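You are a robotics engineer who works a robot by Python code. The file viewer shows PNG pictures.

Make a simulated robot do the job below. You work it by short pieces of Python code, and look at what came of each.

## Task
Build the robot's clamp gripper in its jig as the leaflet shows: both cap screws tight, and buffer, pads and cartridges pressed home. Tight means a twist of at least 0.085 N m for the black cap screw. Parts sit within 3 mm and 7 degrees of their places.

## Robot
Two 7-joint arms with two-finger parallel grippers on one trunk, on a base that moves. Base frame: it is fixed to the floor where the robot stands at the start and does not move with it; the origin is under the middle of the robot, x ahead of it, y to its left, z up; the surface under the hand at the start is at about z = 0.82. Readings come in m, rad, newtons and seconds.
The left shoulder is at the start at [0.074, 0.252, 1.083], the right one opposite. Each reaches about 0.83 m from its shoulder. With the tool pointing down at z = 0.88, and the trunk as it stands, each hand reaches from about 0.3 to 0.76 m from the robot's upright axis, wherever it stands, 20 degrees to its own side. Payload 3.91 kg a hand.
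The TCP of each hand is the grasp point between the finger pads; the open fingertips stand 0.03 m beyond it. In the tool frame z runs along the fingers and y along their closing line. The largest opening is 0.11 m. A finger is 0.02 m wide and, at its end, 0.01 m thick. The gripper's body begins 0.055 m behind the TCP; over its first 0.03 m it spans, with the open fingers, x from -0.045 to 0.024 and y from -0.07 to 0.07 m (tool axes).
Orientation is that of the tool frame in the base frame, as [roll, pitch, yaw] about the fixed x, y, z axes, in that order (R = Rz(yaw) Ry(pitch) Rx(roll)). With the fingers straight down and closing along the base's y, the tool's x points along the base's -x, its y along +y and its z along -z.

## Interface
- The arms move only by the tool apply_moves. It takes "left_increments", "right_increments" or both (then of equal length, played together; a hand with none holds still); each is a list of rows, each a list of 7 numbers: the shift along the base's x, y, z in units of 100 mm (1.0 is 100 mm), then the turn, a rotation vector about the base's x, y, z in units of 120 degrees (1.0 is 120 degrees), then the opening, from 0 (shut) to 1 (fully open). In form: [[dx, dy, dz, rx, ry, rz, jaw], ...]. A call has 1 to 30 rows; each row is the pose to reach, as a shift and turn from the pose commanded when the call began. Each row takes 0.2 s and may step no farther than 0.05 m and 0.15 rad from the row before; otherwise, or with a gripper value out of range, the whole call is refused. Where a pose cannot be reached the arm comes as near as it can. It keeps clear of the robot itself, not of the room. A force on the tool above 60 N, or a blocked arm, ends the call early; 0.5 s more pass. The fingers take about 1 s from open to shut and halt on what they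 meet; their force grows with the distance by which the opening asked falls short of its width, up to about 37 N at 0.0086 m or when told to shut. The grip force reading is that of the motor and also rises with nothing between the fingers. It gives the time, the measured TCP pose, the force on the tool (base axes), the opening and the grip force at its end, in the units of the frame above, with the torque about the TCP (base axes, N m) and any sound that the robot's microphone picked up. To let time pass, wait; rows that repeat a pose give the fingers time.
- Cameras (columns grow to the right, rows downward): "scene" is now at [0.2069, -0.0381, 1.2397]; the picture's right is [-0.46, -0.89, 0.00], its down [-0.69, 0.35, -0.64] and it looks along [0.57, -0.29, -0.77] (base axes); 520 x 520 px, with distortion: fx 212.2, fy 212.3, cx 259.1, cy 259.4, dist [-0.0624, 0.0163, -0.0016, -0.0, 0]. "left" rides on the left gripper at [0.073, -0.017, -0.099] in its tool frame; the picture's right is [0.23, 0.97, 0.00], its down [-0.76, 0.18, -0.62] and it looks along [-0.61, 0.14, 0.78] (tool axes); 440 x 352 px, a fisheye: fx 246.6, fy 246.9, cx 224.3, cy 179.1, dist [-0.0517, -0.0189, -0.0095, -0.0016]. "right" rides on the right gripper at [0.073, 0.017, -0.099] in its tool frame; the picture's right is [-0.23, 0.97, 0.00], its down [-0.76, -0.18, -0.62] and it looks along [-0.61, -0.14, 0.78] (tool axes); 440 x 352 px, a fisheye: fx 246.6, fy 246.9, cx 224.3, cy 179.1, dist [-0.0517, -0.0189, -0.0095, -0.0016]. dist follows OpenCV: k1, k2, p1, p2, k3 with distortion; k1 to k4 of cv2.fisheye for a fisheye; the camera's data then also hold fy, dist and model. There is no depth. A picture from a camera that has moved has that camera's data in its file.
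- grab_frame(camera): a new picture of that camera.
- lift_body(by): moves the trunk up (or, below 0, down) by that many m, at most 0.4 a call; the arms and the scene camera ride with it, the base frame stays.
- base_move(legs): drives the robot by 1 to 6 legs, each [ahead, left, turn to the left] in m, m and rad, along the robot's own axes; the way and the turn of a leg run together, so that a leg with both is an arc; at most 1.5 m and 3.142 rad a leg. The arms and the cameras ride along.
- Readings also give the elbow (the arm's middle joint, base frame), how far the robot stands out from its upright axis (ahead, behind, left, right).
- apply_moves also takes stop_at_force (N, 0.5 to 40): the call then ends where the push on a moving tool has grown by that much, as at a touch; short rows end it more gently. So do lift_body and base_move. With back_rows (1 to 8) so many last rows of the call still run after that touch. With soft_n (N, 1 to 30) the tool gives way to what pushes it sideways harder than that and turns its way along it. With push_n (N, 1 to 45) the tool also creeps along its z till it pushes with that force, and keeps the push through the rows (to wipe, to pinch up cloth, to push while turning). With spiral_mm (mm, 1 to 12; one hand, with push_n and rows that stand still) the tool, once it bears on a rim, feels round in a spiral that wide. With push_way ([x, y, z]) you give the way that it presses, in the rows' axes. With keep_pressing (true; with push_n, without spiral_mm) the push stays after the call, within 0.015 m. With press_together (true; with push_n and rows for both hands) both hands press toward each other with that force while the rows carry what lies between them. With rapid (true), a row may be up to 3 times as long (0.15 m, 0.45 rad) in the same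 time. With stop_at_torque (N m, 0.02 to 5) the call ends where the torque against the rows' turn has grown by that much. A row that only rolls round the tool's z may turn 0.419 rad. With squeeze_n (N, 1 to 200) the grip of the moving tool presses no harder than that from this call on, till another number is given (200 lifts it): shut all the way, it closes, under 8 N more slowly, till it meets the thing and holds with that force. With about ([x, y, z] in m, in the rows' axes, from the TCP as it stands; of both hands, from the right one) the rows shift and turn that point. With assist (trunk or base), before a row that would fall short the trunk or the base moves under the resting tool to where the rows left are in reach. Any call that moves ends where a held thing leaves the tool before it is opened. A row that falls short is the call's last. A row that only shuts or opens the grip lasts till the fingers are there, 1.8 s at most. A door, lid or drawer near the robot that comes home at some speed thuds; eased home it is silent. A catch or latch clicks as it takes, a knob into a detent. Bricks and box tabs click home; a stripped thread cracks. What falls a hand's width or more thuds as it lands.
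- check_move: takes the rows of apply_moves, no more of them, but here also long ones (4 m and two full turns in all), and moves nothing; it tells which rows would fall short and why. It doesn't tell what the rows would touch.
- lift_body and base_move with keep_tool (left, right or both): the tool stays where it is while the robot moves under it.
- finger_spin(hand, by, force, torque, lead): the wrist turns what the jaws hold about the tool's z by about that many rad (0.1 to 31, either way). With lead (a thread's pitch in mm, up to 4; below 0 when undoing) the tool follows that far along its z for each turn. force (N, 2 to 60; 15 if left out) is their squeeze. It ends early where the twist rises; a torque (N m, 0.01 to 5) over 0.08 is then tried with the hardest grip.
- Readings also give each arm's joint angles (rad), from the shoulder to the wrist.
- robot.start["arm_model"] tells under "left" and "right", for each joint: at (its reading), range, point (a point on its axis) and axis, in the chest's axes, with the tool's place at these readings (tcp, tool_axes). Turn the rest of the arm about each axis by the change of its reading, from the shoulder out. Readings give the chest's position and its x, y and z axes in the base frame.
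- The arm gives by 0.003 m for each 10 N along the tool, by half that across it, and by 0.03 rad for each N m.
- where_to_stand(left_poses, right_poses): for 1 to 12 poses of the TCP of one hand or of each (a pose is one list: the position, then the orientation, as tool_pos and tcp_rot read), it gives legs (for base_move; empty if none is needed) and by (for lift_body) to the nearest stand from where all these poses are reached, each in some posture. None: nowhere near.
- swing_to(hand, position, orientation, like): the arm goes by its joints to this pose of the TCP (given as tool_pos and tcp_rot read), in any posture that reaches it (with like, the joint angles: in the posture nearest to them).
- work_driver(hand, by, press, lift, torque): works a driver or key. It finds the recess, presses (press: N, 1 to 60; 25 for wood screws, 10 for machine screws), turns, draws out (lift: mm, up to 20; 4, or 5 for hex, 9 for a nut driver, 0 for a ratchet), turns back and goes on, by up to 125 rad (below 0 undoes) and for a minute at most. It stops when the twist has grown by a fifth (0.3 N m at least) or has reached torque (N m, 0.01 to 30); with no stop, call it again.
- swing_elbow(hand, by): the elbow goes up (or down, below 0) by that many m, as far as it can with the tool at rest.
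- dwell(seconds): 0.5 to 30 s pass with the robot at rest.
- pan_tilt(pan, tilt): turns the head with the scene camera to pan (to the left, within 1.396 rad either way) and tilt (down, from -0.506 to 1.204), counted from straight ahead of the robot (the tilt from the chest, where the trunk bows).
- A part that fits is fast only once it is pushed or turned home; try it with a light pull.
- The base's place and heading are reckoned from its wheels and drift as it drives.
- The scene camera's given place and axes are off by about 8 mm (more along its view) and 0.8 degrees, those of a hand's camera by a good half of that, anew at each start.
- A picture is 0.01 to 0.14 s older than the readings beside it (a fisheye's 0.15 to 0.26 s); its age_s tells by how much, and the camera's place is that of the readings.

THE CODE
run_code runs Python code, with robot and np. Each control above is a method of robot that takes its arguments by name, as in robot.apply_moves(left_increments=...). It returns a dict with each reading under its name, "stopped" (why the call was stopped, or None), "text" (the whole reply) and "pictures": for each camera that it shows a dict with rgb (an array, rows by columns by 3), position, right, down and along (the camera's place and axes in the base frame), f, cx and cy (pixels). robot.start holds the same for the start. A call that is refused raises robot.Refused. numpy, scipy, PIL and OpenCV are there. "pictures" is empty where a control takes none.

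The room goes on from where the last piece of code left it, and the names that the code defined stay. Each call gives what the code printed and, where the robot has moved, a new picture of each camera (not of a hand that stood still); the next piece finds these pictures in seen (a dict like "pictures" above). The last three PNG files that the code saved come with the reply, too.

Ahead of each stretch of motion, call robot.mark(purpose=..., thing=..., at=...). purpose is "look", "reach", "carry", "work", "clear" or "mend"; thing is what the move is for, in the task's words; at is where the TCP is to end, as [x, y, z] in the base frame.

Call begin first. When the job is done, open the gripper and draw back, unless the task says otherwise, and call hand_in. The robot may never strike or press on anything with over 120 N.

Request:
begin()

```text
The code runs in /workdir/runs/start0.
time: 0.0
left_tool_pos: [0.431, -0.0306, 1.1056]
left_tcp_rot: [3.141, -0.001, -3.141]
left_contact_force: [0.0, -0.1, 0.0]
left_wrist_torque: [-0.02, 0.01, 0.03]
left_gripper_width: 0.1099
left_finger_force: 0.0
left_joint angles: [2.407, 0.099, -1.267, 1.532, -1.272, 1.901, -1.613]
left_elbow: [0.3893, 0.255, 1.1882]
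right_tool_pos: [0.3095, -0.3927, 1.0739]
right_tcp_rot: [3.141, 0.001, 3.139]
right_contact_force: [-0.5, -0.2, 0.4]
right_wrist_torque: [0.05, 0.01, -0.02]
right_gripper_width: 0.1101
right_finger_force: 0.1
right_joint angles: [0.763, 1.761, 0.344, 2.258, 2.096, -1.868, 0.782]
right_elbow: [0.0836, -0.5778, 1.1627]
trunk travel left (down, up): [-0.347, 0.167]
robot x, y, heading: [0.0025, -0.0009, -0.0]
stands out: [0.484, 0.307, 0.322, 0.652]
chest position: [0.056, 0.0009, 1.0943]
chest axes: [[0.8578, 0.0, -0.514], [0.0, 1.0, 0.0], [0.514, 0.0, 0.8578]]
head pan, tilt: [-0.475, 0.878]
at 0 s; pictures: scene, right, left
```

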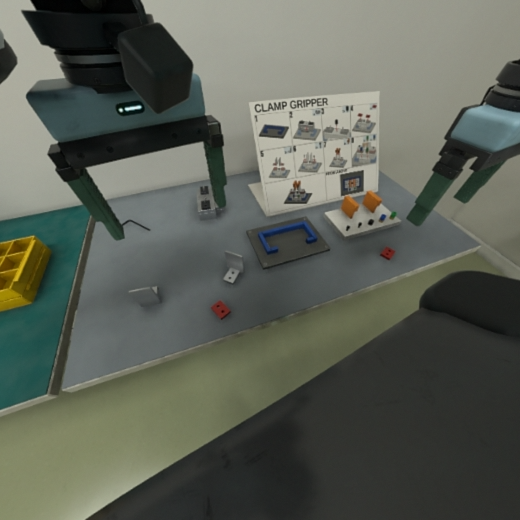

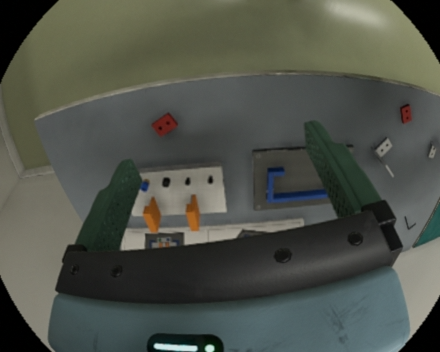

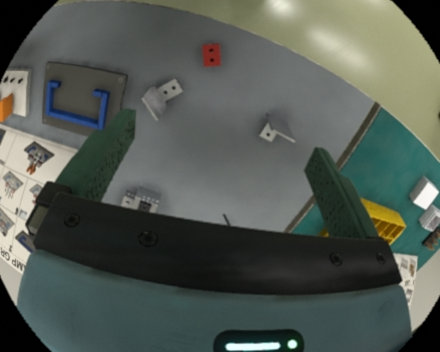

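```python
from PIL import Image
import cv2, json
print(robot.start.keys())
P=robot.start['pictures']
for k,v in P.items():
    print(k,{a:(b if a!='rgb' else b.shape) for a,b in v.items()})
def crop(p,box,s,name):
    im=Image.fromarray(p['rgb'] if isinstance(p,dict) else p).crop(box)
    im=im.resize((int(im.width*s),int(im.height*s)),Image.BICUBIC); im.save(name)
crop(P['scene'],(235,80,405,230),6,'a.png')
crop(P['scene'],(100,170,420,340),4,'b.png')
print(robot.start['arm_model'])
```

```text
dict_keys(['stopped', 'text', 'time', 'left_tool_pos', 'left_tcp_rot', 'left_contact_force', 'left_wrist_torque', 'left_gripper_width', 'left_finger_force', 'left_joint angles', 'left_elbow', 'right_tool_pos', 'right_tcp_rot', 'right_contact_force', 'right_wrist_torque', 'right_gripper_width', 'right_finger_force', 'right_joint angles', 'right_elbow', 'trunk travel left (down, up)', 'robot x, y, heading', 'stands out', 'chest position', 'chest axes', 'head pan, tilt', 'pictures', 'arm_model'])
scene {'position': array([ 0.2069, -0.0381,  1.2397]), 'right': array([-0.4565, -0.8897,  0.    ]), 'down': array([-0.685 ,  0.3515, -0.6382]), 'along': array([ 0.5678, -0.2913, -0.7699]), 'f': 212.2, 'cx': 259.1, 'cy': 259.4, 'fy': 212.3, 'dist': array([-0.0624,  0.0163, -0.0016, -0.    ,  0.    ]), 'model': 'radial', 'age_s': 0.034, 'rgb': (520, 520, 3)}
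right {'position': array([ 0.236 , -0.3755,  1.1739]), 'right': array([2.281e-01, 9.736e-01, 8.000e-04]), 'down': array([ 0.7604, -0.1787,  0.6243]), 'along': array([ 0.6081, -0.1418, -0.7811]), 'f': 246.6, 'cx': 224.3, 'cy': 179.1, 'fy': 246.9, 'dist': array([-0.0517, -0.0189, -0.0095, -0.0016]), 'model': 'fisheye', 'age_s': 0.193, 'rgb': (352, 440, 3)}
left {'position': array([ 0.3581, -0.0469,  1.2053]), 'right': array([-0.2287,  0.9735,  0.0014]), 'down': array([0.7619, 0.1781, 0.6228]), 'along': array([ 0.606 ,  0.1435, -0.7824]), 'f': 246.6, 'cx': 224.3, 'cy': 179.1, 'fy': 246.9, 'dist': array([-0.0517, -0.0189, -0.0095, -0.0016]), 'model': 'fisheye', 'age_s': 0.19, 'rgb': (352, 440, 3)}
{'left': {'at': [2.40663, 0.09861, -1.26763, 1.53257, -1.27252, 1.90066, -1.61199], 'range': [[-1.15192, 2.96706], [-0.40143, 2.56563], [-2.56563, 2.56563], [0.03491, 2.51327], [-2.86234, 2.86234], [-2.00713, 2.00713], [-3.00197, 3.00197]], 'point': [[0.02, 0.182, 0.0], [0.02, 0.252, 0.0], [0.0866, 0.2618, 0.0737], [0.2373, 0.2563, 0.2538], [0.2445, 0.1674, 0.3049], [0.2167, -0.0301, 0.3672], [0.245, -0.0301, 0.32]], 'axis': [[0.0, -1.0, 0.0], [-0.7418, 0.0, 0.6706], [-0.6673, -0.0985, -0.7382], [0.7277, -0.2972, -0.6182], [0.1329, 0.9453, -0.298], [0.8571, 0.0414, 0.5135], [-0.514, 0.0, 0.8578]], 'slides': [False, False, False, False, False, False, False], 'tcp': [0.3144, -0.03, 0.2042], 'tool_axes': [[-0.8578, -0.0002, -0.514], [-0.0002, 1.0, -0.0001], [0.514, 0.0, -0.8578]]}, 'right': {'at': [0.76288, 1.76156, 0.3447, 2.25881, 2.09684, -1.8682, 0.78173], 'range': [[-1.15192, 2.96706], [-0.40143, 2.56563], [-2.56563, 2.56563], [0.03491, 2.51327], [-2.86234, 2.86234], [-2.00713, 2.00713], [-3.00197, 3.00197]], 'point': [[0.02, -0.182, 0.0], [0.02, -0.252, 0.0], [0.0069, -0.35, 0.0137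], [-0.0101, -0.5768, 0.0723], [0.0379, -0.5322, 0.1515], [0.1281, -0.3916, 0.277], [0.1564, -0.3916, 0.2298]], 'axis': [[0.0, -1.0, 0.0], [-0.7228, 0.0, -0.691], [-0.131, -0.9819, 0.1371], [-0.8828, 0.1785, 0.4345], [0.4317, 0.673, 0.6006], [0.6034, -0.7104, 0.3623], [0.5146, -0.0003, -0.8575]], 'slides': [False, False, False, False, False, False, False], 'tcp': [0.2259, -0.3917, 0.1141], 'tool_axes': [[-0.8575, 0.001, -0.5146], [0.001, 1.0, 0.0003], [0.5146, -0.0003, -0.8575]]}}
at 0 s; pictures: a.png, b.png
```

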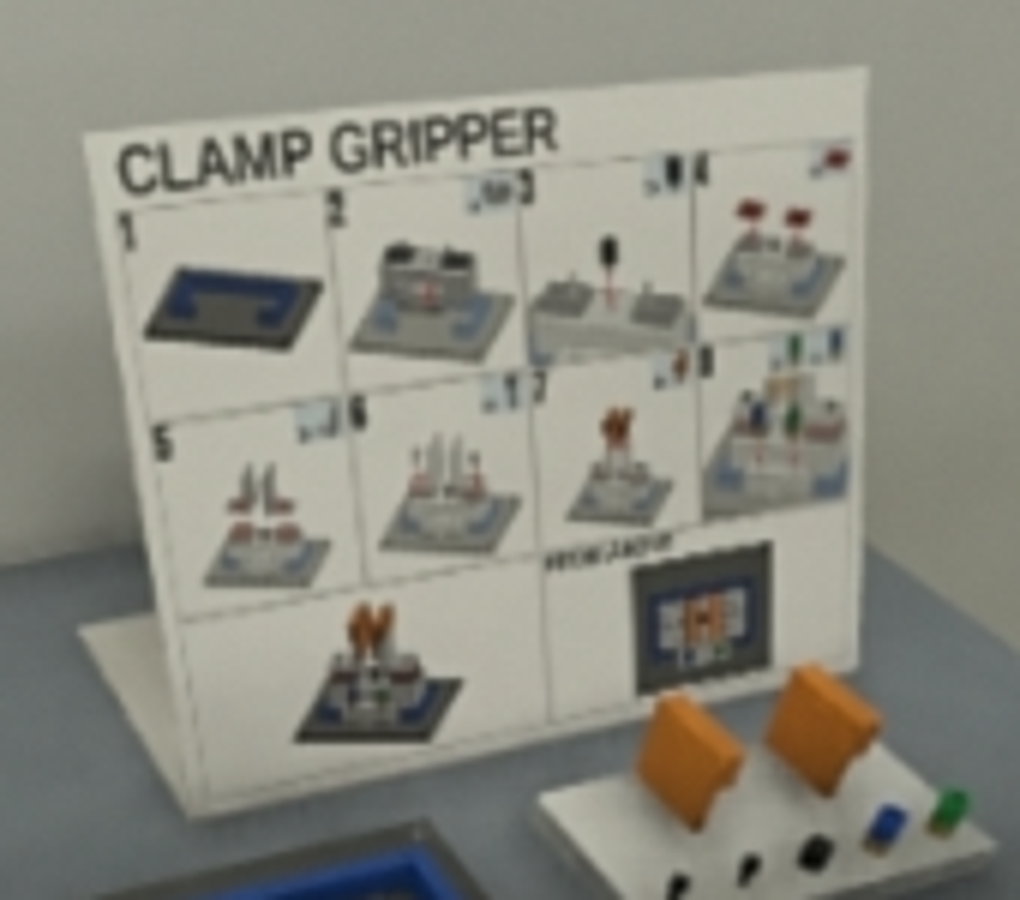

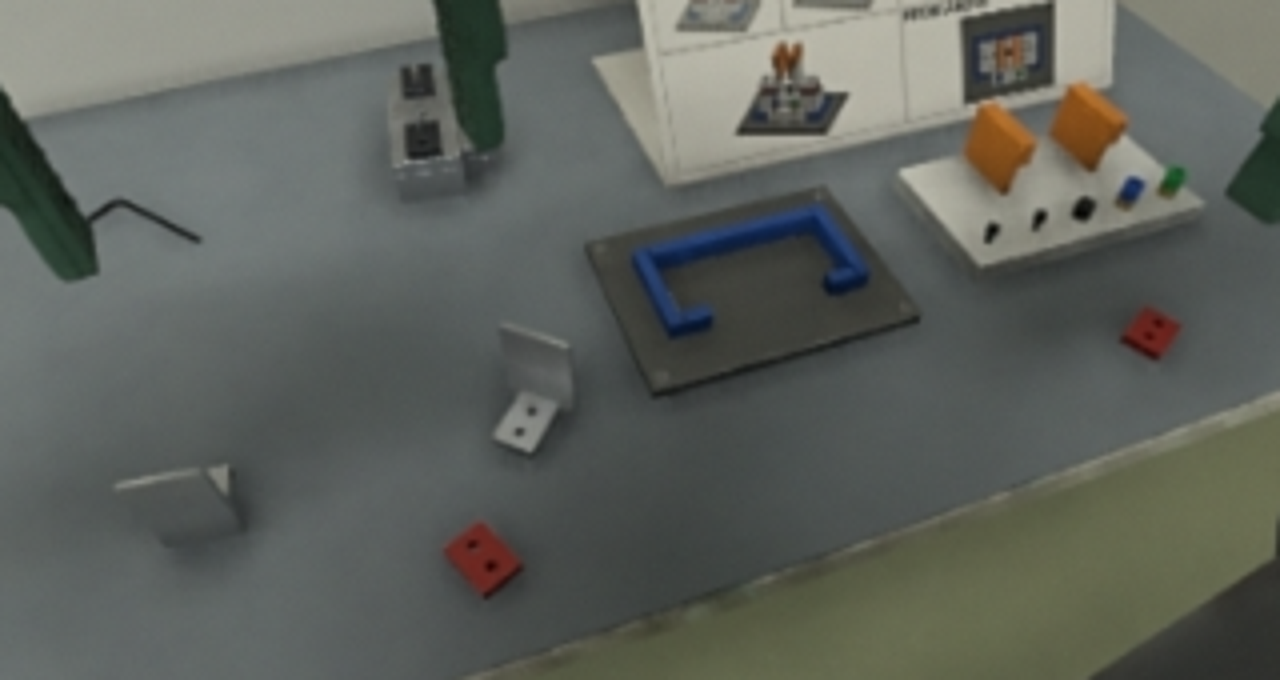

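```python
from scipy.spatial.transform import Rotation as Rot
def camR(p): return np.array([p['right'],p['down'],p['along']]).T
def Kof(p): return np.array([[p['f'],0,p['cx']],[0,p['fy'],p['cy']],[0,0,1.]])
def project(p,X):
    X=np.asarray(X,float); sh=X.shape[:-1]
    c=(X.reshape(-1,3)-p['position'])@camR(p)
    d=p['dist']
    if p['model']=='fisheye':
        r=np.hypot(c[:,0],c[:,1])+1e-12; th=np.arctan2(r,c[:,2])
        td=th*(1+d[0]*th**2+d[1]*th**4+d[2]*th**6+d[3]*th**8)
        td=np.where(th>1.3,10,td)
        x=c[:,0]/r*td; y=c[:,1]/r*td
    else:
        z=np.maximum(c[:,2],1e-6)
        a=c[:,0]/z; b=c[:,1]/z; r2=a*a+b*b
        k=1+d[0]*r2+d[1]*r2**2+d[4]*r2**3
        x=a*k+2*d[2]*a*b+d[3]*(r2+2*a*a); y=b*k+d[2]*(r2+2*b*b)+2*d[3]*a*b
    return np.stack([p['f']*x+p['cx'],p['fy']*y+p['cy']],-1).reshape(sh+(2,))
def ray(p,uv):
    uv=np.asarray(uv,float).reshape(-1,1,2)
    if p['model']=='fisheye':
        n=cv2.fisheye.undistortPoints(uv,Kof(p),np.asarray(p['dist'],float))
    else:
        n=cv2.undistortPointsIter(uv,Kof(p),np.asarray(p['dist'],float),None,None,(3,50,1e-9))
    n=n.reshape(-1,2); v=np.c_[n,np.ones(len(n))]@camR(p).T
    return v/np.linalg.norm(v,axis=1)[:,None]
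def onz(p,uv,z):
    v=ray(p,uv); t=(z-p['position'][2])/v[:,2]
    return (p['position']+v*t[:,None]).squeeze()
def tri(obs):
    A=np.zeros((3,3)); b=np.zeros(3)
    for p,uv in obs:
        v=ray(p,uv)[0]; M=np.eye(3)-np.outer(v,v); A+=M; b+=M@p['position']
    X=np.linalg.solve(A,b)
    return X,[np.round(project(p,X)-uv,1) for p,uv in obs]
def plane_view(p,o,u,v,W,H,res):
    # o: top-left corner, u: right, v: down
    jj,ii=np.meshgrid(np.arange(W),np.arange(H))
    X=np.asarray(o)+jj[...,None]*res*np.asarray(u)+ii[...,None]*res*np.asarray(v)
    m=project(p,X).astype(np.float32)
    return cv2.remap(p['rgb'],m[...,0],m[...,1],cv2.INTER_CUBIC)
def top(p,c,z,half,N=900,name=None,grid=0.01,gain=1.0):
    res=2*half/N
    im=plane_view(p,[c[0]+half,c[1]+half,z],[0,-1,0],[-1,0,0],N,N,res)
    im=np.clip(im.astype(float)*gain,0,255).astype(np.uint8)
    if grid:
        for x in np.arange(np.ceil((c[0]-half)/grid),np.floor((c[0]+half)/grid)+1)*grid:
            i=int(round((c[0]+half-x)/res)); cv2.line(im,(0,i),(12,i),(255,255,0),1); cv2.putText(im,'%.3f'%x,(14,i+4),0,0.4,(255,255,0),1)
            for y in np.arange(np.ceil((c[1]-half)/grid),np.floor((c[1]+half)/grid)+1)*grid:
                j=int(round((c[1]+half-y)/res)); cv2.circle(im,(j,i),1,(0,255,255),-1)
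        for y in np.arange(np.ceil((c[1]-half)/grid),np.floor((c[1]+half)/grid)+1)*grid:
            j=int(round((c[1]+half-y)/res)); cv2.line(im,(j,0),(j,12),(255,255,0),1); cv2.putText(im,'%.3f'%y,(j-22,24),0,0.4,(255,255,0),1)
    if name: Image.fromarray(im).save(name)
    return im
np.set_printoptions(precision=4,suppress=True,linewidth=150)
top(P['scene'],(0.5,-0.22),0.82,0.42,1100,'a.png',0.05,1.3)
crop(P['left'],(0,20,320,260),4,'b.png')
crop(P['right'],(100,90,440,270),4,'c.png')
print(tri([(P['scene'],(220.5,309.5)),(P['left'],(211.5,55)),(P['right'],(406,114))]))
print(tri([(P['scene'],(387.5,253)),(P['right'],(165,124))]))
```

```text
(array([ 0.4285, -0.056 ,  0.8212]), [array([-1.1,  0.6]), array([-3.7,  2.4]), array([ 0.7, -2.3])])
(array([ 0.3744, -0.5034,  0.8299]), [array([-0.1, -0.1]), array([-0. , -0.1])])
at 0 s; pictures: a.png, b.png, c.png
```

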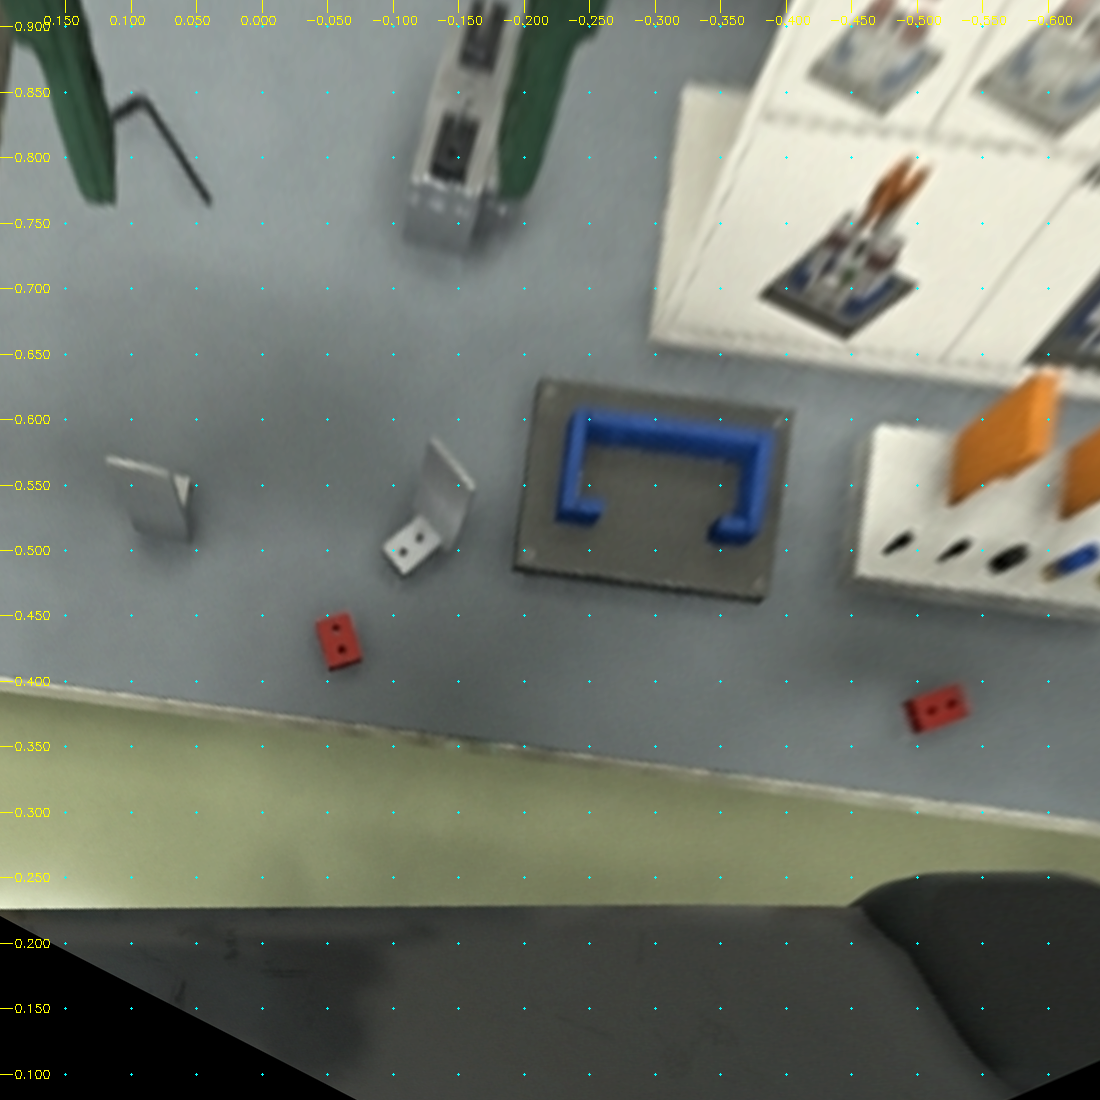

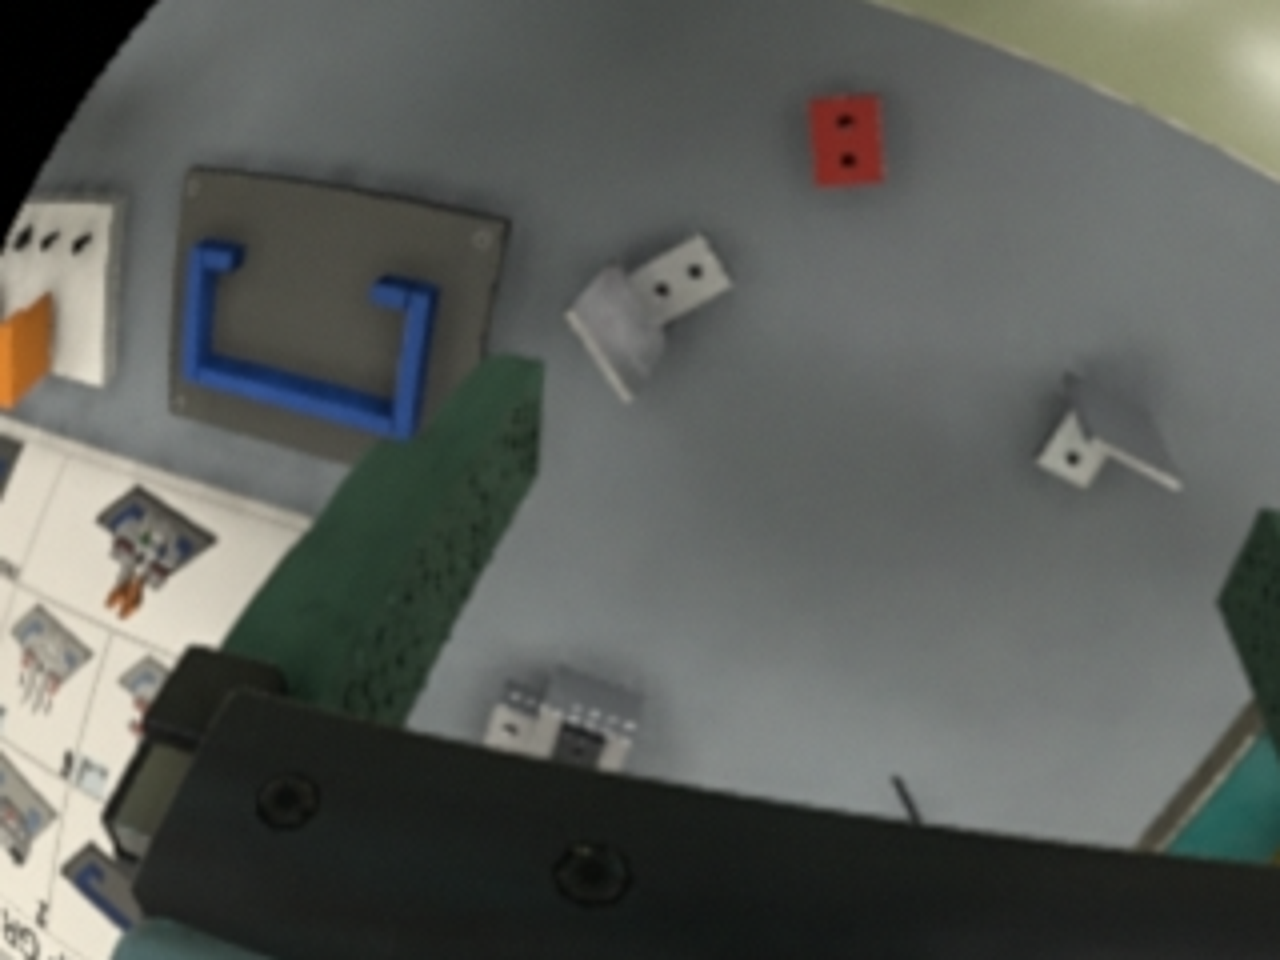

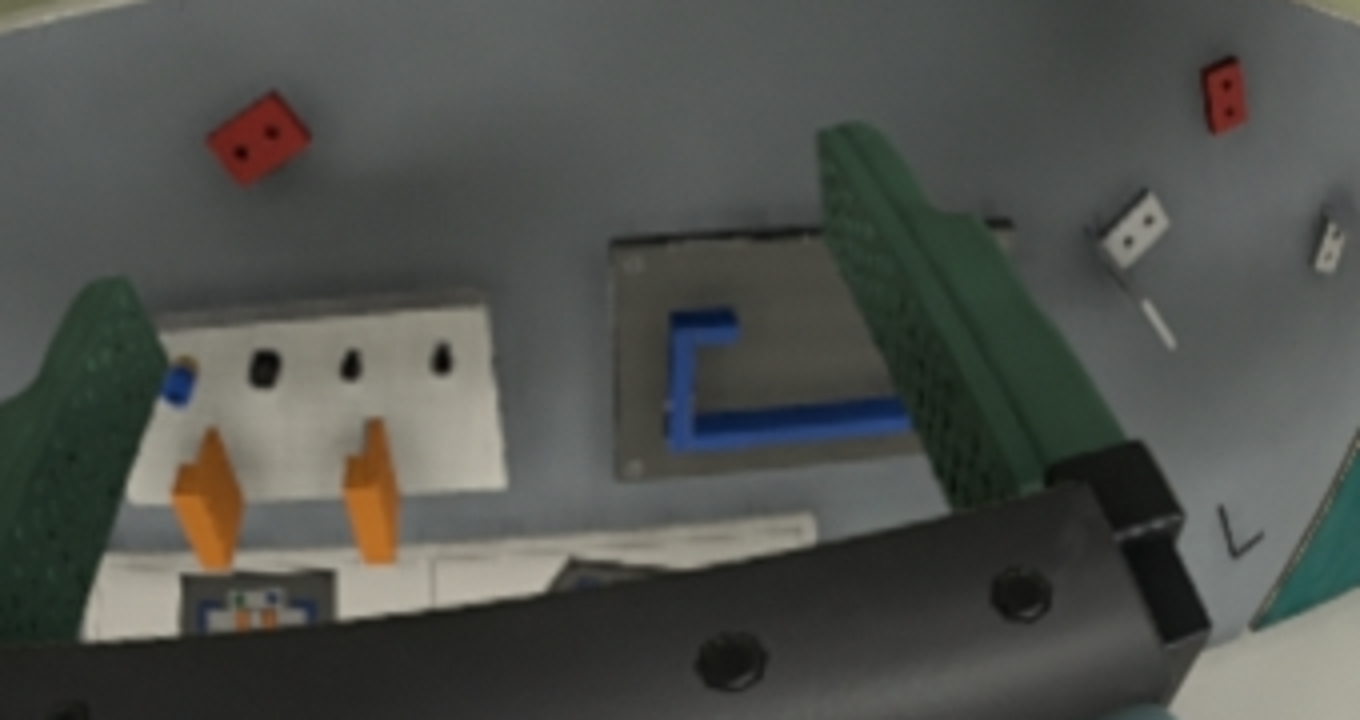

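```python
def grab(cam,n=1):
    ims=[]
    for i in range(n):
        r=robot.grab_frame(camera=cam); p=r['pictures'][cam]; ims.append(p['rgb'].astype(float))
    p=dict(p); p['rgb']=np.clip(np.mean(ims,0)+0.5,0,255).astype(np.uint8); p['sd']=np.std(ims,0).mean(); p['r']={k:v for k,v in r.items() if k!='pictures'}
    return p
s0=grab('scene',6); print(s0['sd'], s0['r'])
BL=onz(s0,(235+195/6,80+818/6),0.822); BR=onz(s0,(235+858/6,80+668/6),0.822)
print(BL,BR,np.linalg.norm(BL-BR))
# homography on undistorted coordinates
def und(p,uv):
    v=ray(p,uv)@camR(p); return v[:,:2]/v[:,2:]
def rectify(p,corners,W,H):
    n=und(p,corners).astype(np.float32)
    Hm=cv2.getPerspectiveTransform(np.float32([[0,0],[W,0],[W,H],[0,H]]),n)
    jj,ii=np.meshgrid(np.arange(W),np.arange(H))
    q=np.stack([jj,ii,np.ones_like(jj)],-1)@Hm.T; q=q/q[...,2:]
    X=p['position']+q@camR(p).T
    m=project(p,X).astype(np.float32)
    return cv2.remap(p['rgb'],m[...,0],m[...,1],cv2.INTER_LANCZOS4)
cs=np.array([(83,133),(868,66),(858,668),(195,818)])/6+[235,80]-0.5
im=rectify(s0,cs,1260,900)
im=cv2.addWeighted(im,2.0,cv2.GaussianBlur(im,(0,0),9),-0.8,0)
Image.fromarray(im).save('a.png')
D=[np.pi,0,np.pi]
print(robot.where_to_stand(left_poses=[[0.79,-0.15,0.87]+D,[0.55,-0.30,0.88,np.pi,0,np.pi/2]])['text'])
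print(robot.where_to_stand(right_poses=[[0.79,-0.15,0.87]+D,[0.55,-0.30,0.88,np.pi,0,np.pi/2]])['text'])
```

```text
0.6632957237748117 {'stopped': None, 'text': 'taken', 'taken': ''}
[ 0.6563 -0.2978  0.822 ] [ 0.6018 -0.7208  0.822 ] 0.42647810546565473
legs: [[0.225, -0.225, 0.0]]
by: 0.0
legs: [[0.225, 0.0, 0.0]]
by: 0.0
at 0 s; pictures: scene, a.png
```

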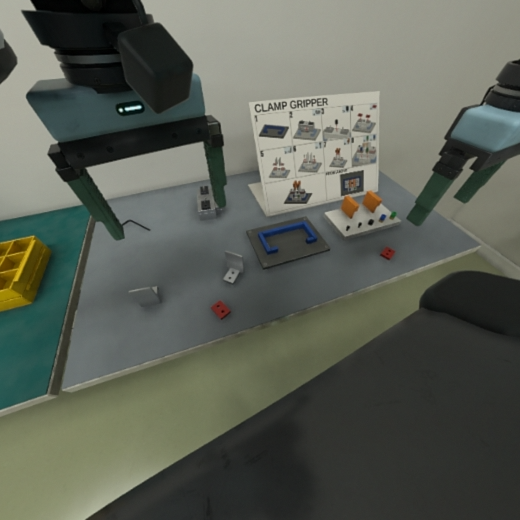

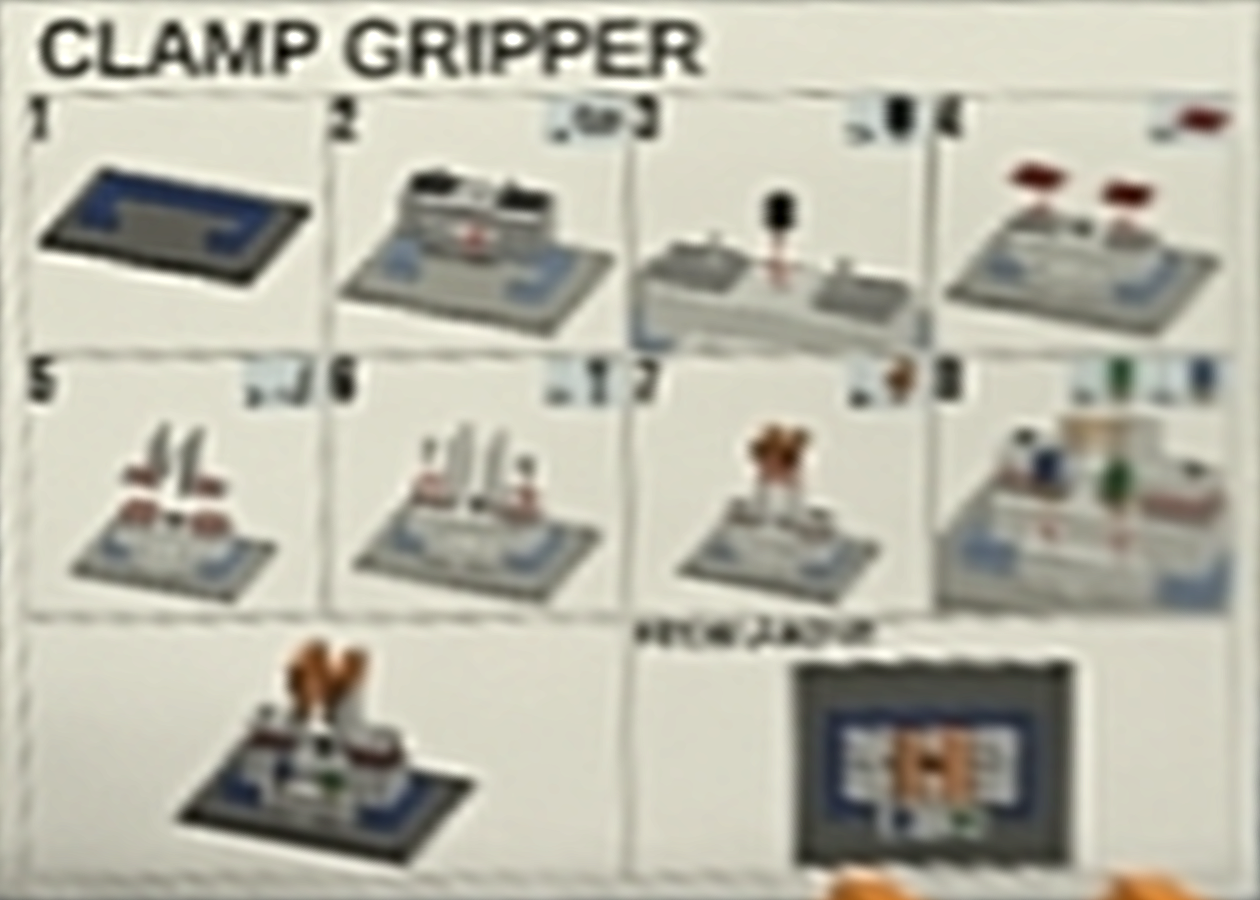

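```python
from scipy.optimize import least_squares
AM=robot.start['arm_model']
def fk(h,q,full=False):
    m=AM[h]; R=np.eye(3); t=np.zeros(3); pts=[]
    for i in range(7):
        a=np.array(m['axis'][i]); a/=np.linalg.norm(a); p=np.array(m['point'][i])
        pts.append(R@p+t)
        Ri=Rot.from_rotvec(a*(q[i]-m['at'][i])).as_matrix()
        t=t+R@(p-Ri@p); R=R@Ri
    P_=R@np.array(m['tcp'])+t; RR=R@np.array(m['tool_axes']).T
    return (P_,RR,pts) if full else (P_,RR)
def Rdown(psi):  # psi: turn (deg) about z from the start orientation (camera toward the robot)
    return Rot.from_euler('xyz',[np.pi,0,np.pi+np.radians(psi)]).as_matrix()
CP0=np.array(robot.start['chest position']); CR0=np.array(robot.start['chest axes']).T
for h in ['left','right']:
    p,R=fk(h,robot.start[h+'_joint angles']); print(CP0+CR0@p,(CR0@R).round(3).tolist())
def ik(h,X,R,stand,q0=None,n=1,chest=None):
    Rb=Rot.from_euler('z',stand[2]).as_matrix(); cp=Rb@CP0+[stand[0],stand[1],0]; cr=Rb@CR0
    if chest is not None: cp,cr=chest
    Xc=cr.T@(np.array(X)-cp); Rc=cr.T@R
    rg=np.array(AM[h]['range']); mid=rg.mean(1); hw=(rg[:,1]-rg[:,0])/2
    q0=np.array(AM[h]['at'] if q0 is None else q0)
    def f(q):
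        p,RR=fk(h,q)
        return np.r_[(p-Xc)*100,Rot.from_matrix(RR@Rc.T).as_rotvec()*30,0.3*((q-mid)/hw)**5]
    s=least_squares(f,np.clip(q0,rg[:,0]+1e-3,rg[:,1]-1e-3),bounds=(rg[:,0],rg[:,1]),max_nfev=40)
    el=cp+cr@fk(h,s.x,True)[2][3]
    return s.x,np.linalg.norm(s.fun[:6]),np.min(hw-abs(s.x-mid)),el
import time
t=time.time()
T=[('left','body',[.79,-.15,.87],0),('left','bodyhi',[.79,-.15,.97],0),('left','jig',[.55,-.305,.87],-97),('left','jig',[.55,-.305,.95],-7),('left','jig',[.55,-.305,.95],83),('left','sp',[.43,-.056,.853],12),('left','jawA',[.52,-.135,.89],-50),('left','jawB',[.51,.075,.89],-20),('left','jawB',[.51,.075,.89],160),
('right','sp',[.374,-.503,.853],105),('right','sp',[.374,-.503,.853],-75),('right','jig',[.55,-.305,.9],83),('right','jig',[.55,-.305,.9],-7),('right','jig',[.55,-.305,.95],-97),('right','tray',[.48,-.63,.88],-7),('right','tray',[.53,-.55,.9],83),('right','tray',[.53,-.55,.9],-97)]
for st in [(0.09,-0.25,-0.13)]:
    for h,n,X,psi in T:
        q,e,m,el=ik(h,X,Rdown(psi),st); print(h,n,psi,q.round(2),round(e,3),round(m,2),el.round(2))
print(time.time()-t)
crop(s0,(0,220,520,520),2.4,'a.png')
```

```text
[ 0.4307 -0.0289  1.1083] [[-1.0, 0.0, -0.0], [0.0, 1.0, -0.001], [0.0, -0.001, -1.0]]
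[ 0.3087 -0.391   1.076 ] [[-1.0, 0.002, 0.001], [0.002, 1.0, 0.0], [-0.001, 0.0, -1.0]]
left body 0 [ 2.12  0.28 -1.7   0.81 -1.47  1.48 -2.49] 0.002 0.52 [0.53 0.01 1.08]
left bodyhi 0 [ 2.31  0.26 -1.77  0.77 -1.34  1.61 -2.52] 0.003 0.4 [0.52 0.01 1.14]
left jig -97 [ 2.25  0.23 -1.8   1.86 -1.57  1.35 -3.  ] 4.337 0.0 [ 0.53 -0.    1.12]
left jig -7 [ 2.36  0.25 -1.69  1.71 -1.34  1.48 -1.69] 0.001 0.53 [0.52 0.   1.16]
left jig 83 [ 2.36  0.25 -1.7   1.71 -1.34  1.48 -0.12] 0.001 0.53 [0.52 0.   1.16]
left sp 12 [ 2.12  1.09 -1.76  2.51 -1.7   1.46 -1.37] 1.113 0.0 [0.41 0.25 1.08]
left jawA -50 [ 2.23  0.78 -1.72  2.19 -1.54  1.47 -2.49] 0.001 0.33 [0.48 0.17 1.11]
left jawB -20 [ 2.07  1.45 -1.54  2.27 -1.58  1.57 -2.54] 0.002 0.24 [0.31 0.31 1.08]
left jawB 160 [ 2.06  1.45 -1.54  2.27 -1.58  1.57  0.6 ] 0.002 0.24 [0.31 0.31 1.08]
right sp 105 [-0.61  2.25  0.92  2.51  1.49 -1.18 -0.42] 0.724 0.0 [ 0.31 -0.78  1.16]
right sp -75 [-0.63  2.24  0.95  2.51  1.49 -1.2   2.72] 0.716 0.0 [ 0.31 -0.78  1.16]
right jig 83 [-1.02  2.57  1.57  2.02  1.56 -1.4  -0.13] 9.665 0.0 [ 0.4  -0.7   1.09]
right jig -7 [-1.02  2.57  1.57  2.02  1.56 -1.4   1.44] 9.675 0.0 [ 0.4  -0.7   1.09]
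right jig -97 [-0.89  2.57  1.57  2.01  1.69 -1.42  3.  ] 9.748 0.0 [ 0.4  -0.7   1.12]
right tray -7 [-0.39  2.08  0.74  2.1   1.71 -1.21  0.88] 0.0 0.41 [ 0.25 -0.81  1.17]
right tray 83 [-0.62  2.3   1.08  1.98  1.75 -1.3  -0.54] 0.002 0.27 [ 0.32 -0.77  1.17]
right tray -97 [-0.59  2.31  1.03  1.98  1.77 -1.27  2.6 ] 0.003 0.25 [ 0.32 -0.76  1.17]
0.5983107089996338
at 0 s; pictures: a.png
```

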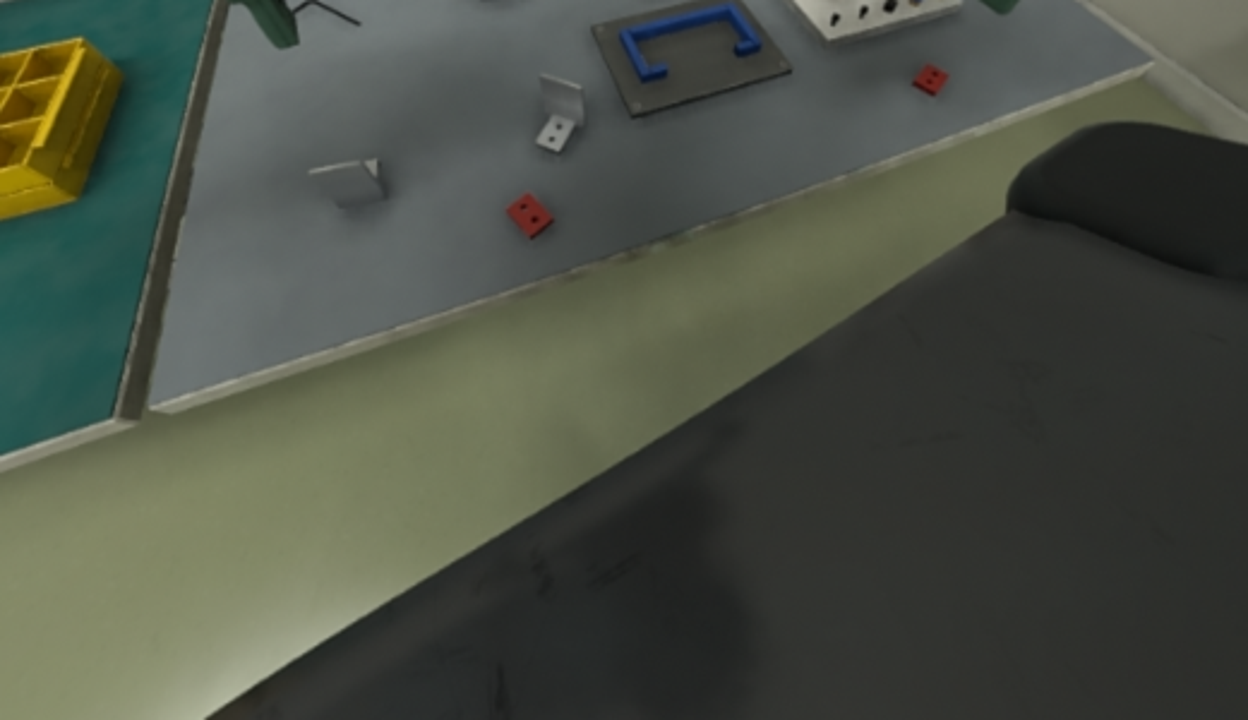

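```python
print('skirting',onz(s0,[(1150/2.4,220+80/2.4),(1240/2.4,220+138/2.4)],0.0))
print('table',onz(s0,[(1150/2.4,220+62/2.4),(150/2.4,220+405/2.4),(380,168),(230,177),(110,199)],0.82))
print('skirt right cam',onz(P['right'],[(0,174),(50,165),(22,168),(0,95)],0.0))
seedR=[2.2,0.5,-1.6,1.8,1.5,-1.45,0]
T2=[('left','body',[.79,-.15,.87],180),('left','bodyhi',[.79,-.15,.95],180),('left','jig',[.55,-.305,.87],83),('left','jig',[.55,-.305,.97],83),('left','sp',[.43,-.056,.853],12),('left','jawA',[.52,-.135,.89],130),('left','jawB',[.51,.075,.89],160),
('right','sp',[.374,-.503,.853],105),('right','jig',[.55,-.305,.9],83),('right','jig',[.56,-.25,.92],-7),('right','tray',[.48,-.63,.88],-7),('right','tray',[.53,-.55,.9],83),('right','tray',[.53,-.55,.9],-97),('right','tray',[.53,-.55,.9],263)]
for st in [(0.085,-0.40,-0.13),(0.075,-0.33,-0.15)]:
    print(st)
    for h,n,X,psi in T2:
        q0=list(seedR if h=='right' else [2.2,.5,-1.6,1.8,-1.5,1.45,0]); q0[6]=np.radians(psi-83)*(1 if h=='left' else -1)
        q,e,m,el=ik(h,X,Rdown(psi),st,q0); print(h,n,psi,q.round(2),round(e,3),round(m,2),el.round(2))
```

```text
skirting [[ 0.3521 -2.1379  0.    ]
 [ 0.0797 -2.1395  0.    ]]
table [[ 0.2724 -0.7797  0.82  ]
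 [ 0.4097  0.2494  0.82  ]
 [ 0.7256 -0.8705  0.82  ]
 [ 0.9324 -0.2848  0.82  ]
 [ 0.9981  0.1426  0.82  ]]
skirt right cam [[ 0.5813 -2.7276  0.    ]
 [ 0.7288 -1.8028  0.    ]
 [ 0.6493 -2.2023  0.    ]
 [-0.0627 -2.0951  0.    ]]
(0.085, -0.4, -0.13)
left body 180 [ 2.13  0.58 -1.72  0.92 -1.47  1.47  0.46] 0.001 0.53 [ 0.5  -0.04  1.09]
left bodyhi 180 [ 2.3   0.57 -1.8   0.9  -1.37  1.57  0.45] 0.001 0.43 [ 0.5  -0.04  1.13]
left jig 83 [ 2.19  0.69 -1.74  2.03 -1.57  1.44 -0.23] 0.0 0.48 [ 0.49 -0.01  1.1 ]
left jig 83 [ 2.41  0.69 -1.69  2.   -1.33  1.55 -0.27] 0.001 0.46 [ 0.48 -0.01  1.16]
left sp 12 [ 1.08  1.73 -0.78  2.49 -1.67  1.32 -1.97] 0.012 0.03 [0.24 0.17 1.12]
left jawA 130 [ 2.18  1.26 -1.66  2.25 -1.57  1.54  0.25] 0.002 0.26 [0.36 0.13 1.09]
left jawB 160 [ 1.26  1.76 -0.85  2.   -1.49  1.41  0.07] 0.006 0.51 [0.22 0.17 1.13]
right sp 105 [ 2.18  0.4  -1.78  2.37  1.48 -1.4   0.01] 0.005 0.14 [ 0.43 -0.8   1.1 ]
right jig 83 [ 2.2  -0.22 -1.65  1.26  1.68 -1.5  -0.1 ] 0.004 0.18 [ 0.45 -0.6   1.11]
right jig -7 [ 2.18 -0.4  -1.57  1.    1.64 -1.57  1.39] 0.571 0.0 [ 0.44 -0.54  1.1 ]
right tray -7 [ 2.21  0.8  -1.73  2.16  1.58 -1.46  1.35] 0.001 0.36 [ 0.35 -0.91  1.1 ]
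right tray 83 [ 2.26  0.5  -1.72  1.91  1.66 -1.45 -0.19] 0.0 0.56 [ 0.41 -0.83  1.12]
right tray -97 [ 2.41  0.47 -1.91  1.91  1.77 -1.3   2.93] 0.007 0.07 [ 0.4  -0.82  1.17]
right tray 263 [ 2.31  0.47 -1.79  2.07  1.57 -1.4  -3.  ] 6.15 0.0 [ 0.41 -0.82  1.14]
(0.075, -0.33, -0.15)
left body 180 [ 2.13  0.45 -1.72  0.85 -1.46  1.48  0.54] 0.001 0.53 [ 0.51 -0.02  1.09]
left bodyhi 180 [ 2.29  0.44 -1.8   0.83 -1.35  1.57  0.52] 0.001 0.44 [ 0.51 -0.02  1.13]
left jig 83 [ 2.2   0.51 -1.75  1.89 -1.54  1.42 -0.17] 0.0 0.59 [ 0.51 -0.    1.11]
left jig 83 [ 2.4   0.51 -1.69  1.87 -1.32  1.52 -0.2 ] 0.001 0.49 [ 0.5  -0.    1.17]
left sp 12 [ 1.94  1.45 -1.57  2.51 -1.71  1.49 -1.71] 0.451 0.0 [0.3  0.22 1.07]
left jawA 130 [ 2.22  1.06 -1.71  2.22 -1.56  1.5   0.44] 0.002 0.29 [0.41 0.15 1.1 ]
left jawB 160 [ 1.1   1.66 -0.62  2.12 -1.54  1.48  0.3 ] 0.001 0.39 [0.25 0.24 1.11]
right sp 105 [ 2.16  0.65 -1.78  2.43  1.46 -1.43 -0.2 ] 0.008 0.09 [ 0.36 -0.81  1.09]
right jig 83 [ 2.23 -0.05 -1.69  1.42  1.71 -1.46 -0.14] 0.001 0.35 [ 0.44 -0.59  1.12]
right jig -7 [ 2.24 -0.23 -1.65  1.19  1.73 -1.52  1.38] 0.005 0.17 [ 0.44 -0.53  1.12]
right tray -7 [ 2.2   0.94 -1.72  2.09  1.58 -1.48  1.12] 0.001 0.42 [ 0.29 -0.87  1.1 ]
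right tray 83 [ 2.25  0.65 -1.73  1.9   1.65 -1.47 -0.36] 0.0 0.54 [ 0.36 -0.81  1.12]
right tray -97 [ 2.31  0.64 -1.8   1.9   1.69 -1.42  2.77] 0.004 0.23 [ 0.36 -0.8   1.13]
right tray 263 [ 2.69  0.44 -2.3   2.17  1.57 -0.95 -3.  ] 9.05 0.0 [ 0.36 -0.75  1.24]
at 0 s; pictures: none, as the robot has not moved
```

```python
st=(0.06,-0.37,-0.13)
for h,n,X,psi in T2[:10]:
    q0=list(seedR if h=='right' else [2.2,.5,-1.6,1.8,-1.5,1.45,0]); q0[6]=np.radians(psi-83)*(1 if h=='left' else -1)
    q,e,m,el=ik(h,X,Rdown(psi),st,q0); print(h,n,psi,q.round(2),round(e,3),round(m,2))
l0=grab('left',4); r0=grab('right',4)
robot.mark(purpose='reach',thing='gripper body',at=[0.48,-0.455,1.106])
r=robot.base_move(legs=[[0.082,-0.365,-0.13]]); print(r['text'])
r=robot.pan_tilt(pan=0.15,tilt=0.8); print(r['text'])
last=r
```

```text
left body 180 [ 2.11  0.41 -1.71  0.65 -1.46  1.49  0.37] 0.001 0.52
left bodyhi 180 [ 2.26  0.39 -1.79  0.63 -1.36  1.59  0.35] 0.001 0.41
left jig 83 [ 2.19  0.59 -1.74  1.89 -1.55  1.43 -0.27] 0.0 0.58
left jig 83 [ 2.4   0.58 -1.7   1.87 -1.33  1.53 -0.3 ] 0.001 0.47
left sp 12 [ 1.76  1.53 -1.38  2.44 -1.7   1.48 -1.88] 0.008 0.07
left jawA 130 [ 2.21  1.13 -1.7   2.16 -1.56  1.52  0.29] 0.001 0.35
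left jawB 160 [ 0.92  1.65 -0.44  1.99 -1.53  1.48  0.16] 0.015 0.53
right sp 105 [ 2.17  0.52 -1.78  2.35  1.48 -1.41 -0.14] 0.004 0.17
right jig 83 [ 2.2  -0.16 -1.67  1.25  1.69 -1.49 -0.18] 0.003 0.24
right jig -7 [ 2.21 -0.36 -1.62  0.95  1.7  -1.55  1.3 ] 0.013 0.04
time: 4.1
left_tool_pos: [0.4833, -0.461, 1.1072]
left_tcp_rot: [3.141, -0.001, 3.008]
left_contact_force: [-0.6, 0.1, -0.2]
left_wrist_torque: [0.01, -0.01, 0.01]
left_gripper_width: 0.1099
left_finger_force: 0.1
left_joint angles: [2.407, 0.099, -1.267, 1.532, -1.272, 1.901, -1.613]
left_elbow: [0.4824, -0.1716, 1.1898]
right_tool_pos: [0.3137, -0.8031, 1.0751]
right_tcp_rot: [3.141, 0.0, 3.009]
right_contact_force: [-0.2, 0.0, 0.3]
right_wrist_torque: [0.03, -0.01, -0.02]
right_gripper_width: 0.1101
right_finger_force: 0.1
right_joint angles: [0.763, 1.761, 0.344, 2.258, 2.096, -1.868, 0.782]
right_elbow: [0.067, -0.9552, 1.1613]
trunk travel left (down, up): [-0.347, 0.167]
robot x, y, heading: [0.0583, -0.3728, -0.132]
stands out: [0.484, 0.307, 0.321, 0.652]
chest position: [0.1154, -0.3807, 1.0932]
chest axes: [[0.8501, -0.114, -0.5141], [0.1331, 0.9911, 0.0004], [0.5095, -0.0687, 0.8577]]
head pan, tilt: [-0.475, 0.878]
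time: 5.5
left_tool_pos: [0.4832, -0.4607, 1.1073]
left_tcp_rot: [3.141, -0.001, 3.008]
left_contact_force: [0.0, -0.5, -0.3]
left_wrist_torque: [-0.02, -0.02, -0.03]
left_gripper_width: 0.1099
left_finger_force: 0.1
left_joint angles: [2.407, 0.099, -1.267, 1.532, -1.272, 1.901, -1.613]
left_elbow: [0.4824, -0.1716, 1.1898]
right_tool_pos: [0.3137, -0.8028, 1.0753]
right_tcp_rot: [3.141, 0.0, 3.009]
right_contact_force: [0.4, 0.9, -0.6]
right_wrist_torque: [0.02, -0.01, -0.01]
right_gripper_width: 0.1101
right_finger_force: 0.1
right_joint angles: [0.763, 1.761, 0.344, 2.258, 2.096, -1.868, 0.782]
right_elbow: [0.0688, -0.9568, 1.1593]
trunk travel left (down, up): [-0.347, 0.167]
robot x, y, heading: [0.0583, -0.3729, -0.132]
stands out: [0.484, 0.307, 0.322, 0.652]
chest position: [0.1154, -0.3804, 1.0932]
chest axes: [[0.8502, -0.1141, -0.514], [0.1331, 0.9911, 0.0], [0.5094, -0.0684, 0.8578]]
head pan, tilt: [0.148, 0.799]
at 6 s; pictures: scene, right, left
```

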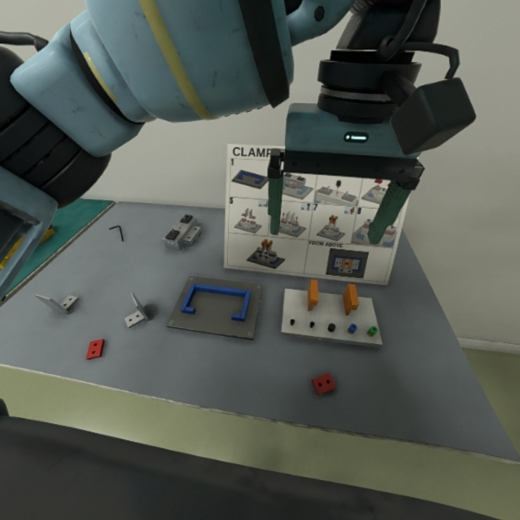

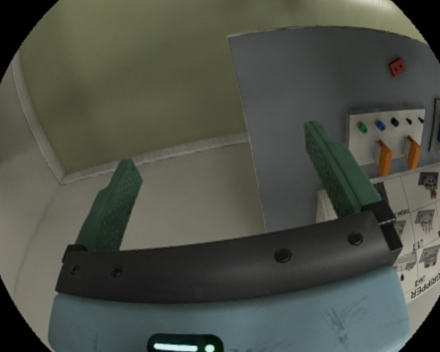

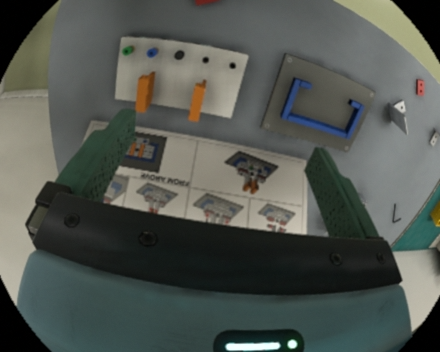

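```python
s1=grab('scene',4); l1=grab('left',4); r1=grab('right',4)
crop(s1,(150,200,280,350),7,'a.png')
crop(s1,(215,135,420,355),5,'b.png')
im=Image.fromarray(l1['rgb']).crop((100,30,320,240)).rotate(180); im.resize((1100,1050),Image.BICUBIC).save('c.png')
```

```text
at 6 s; pictures: a.png, b.png, c.png
```

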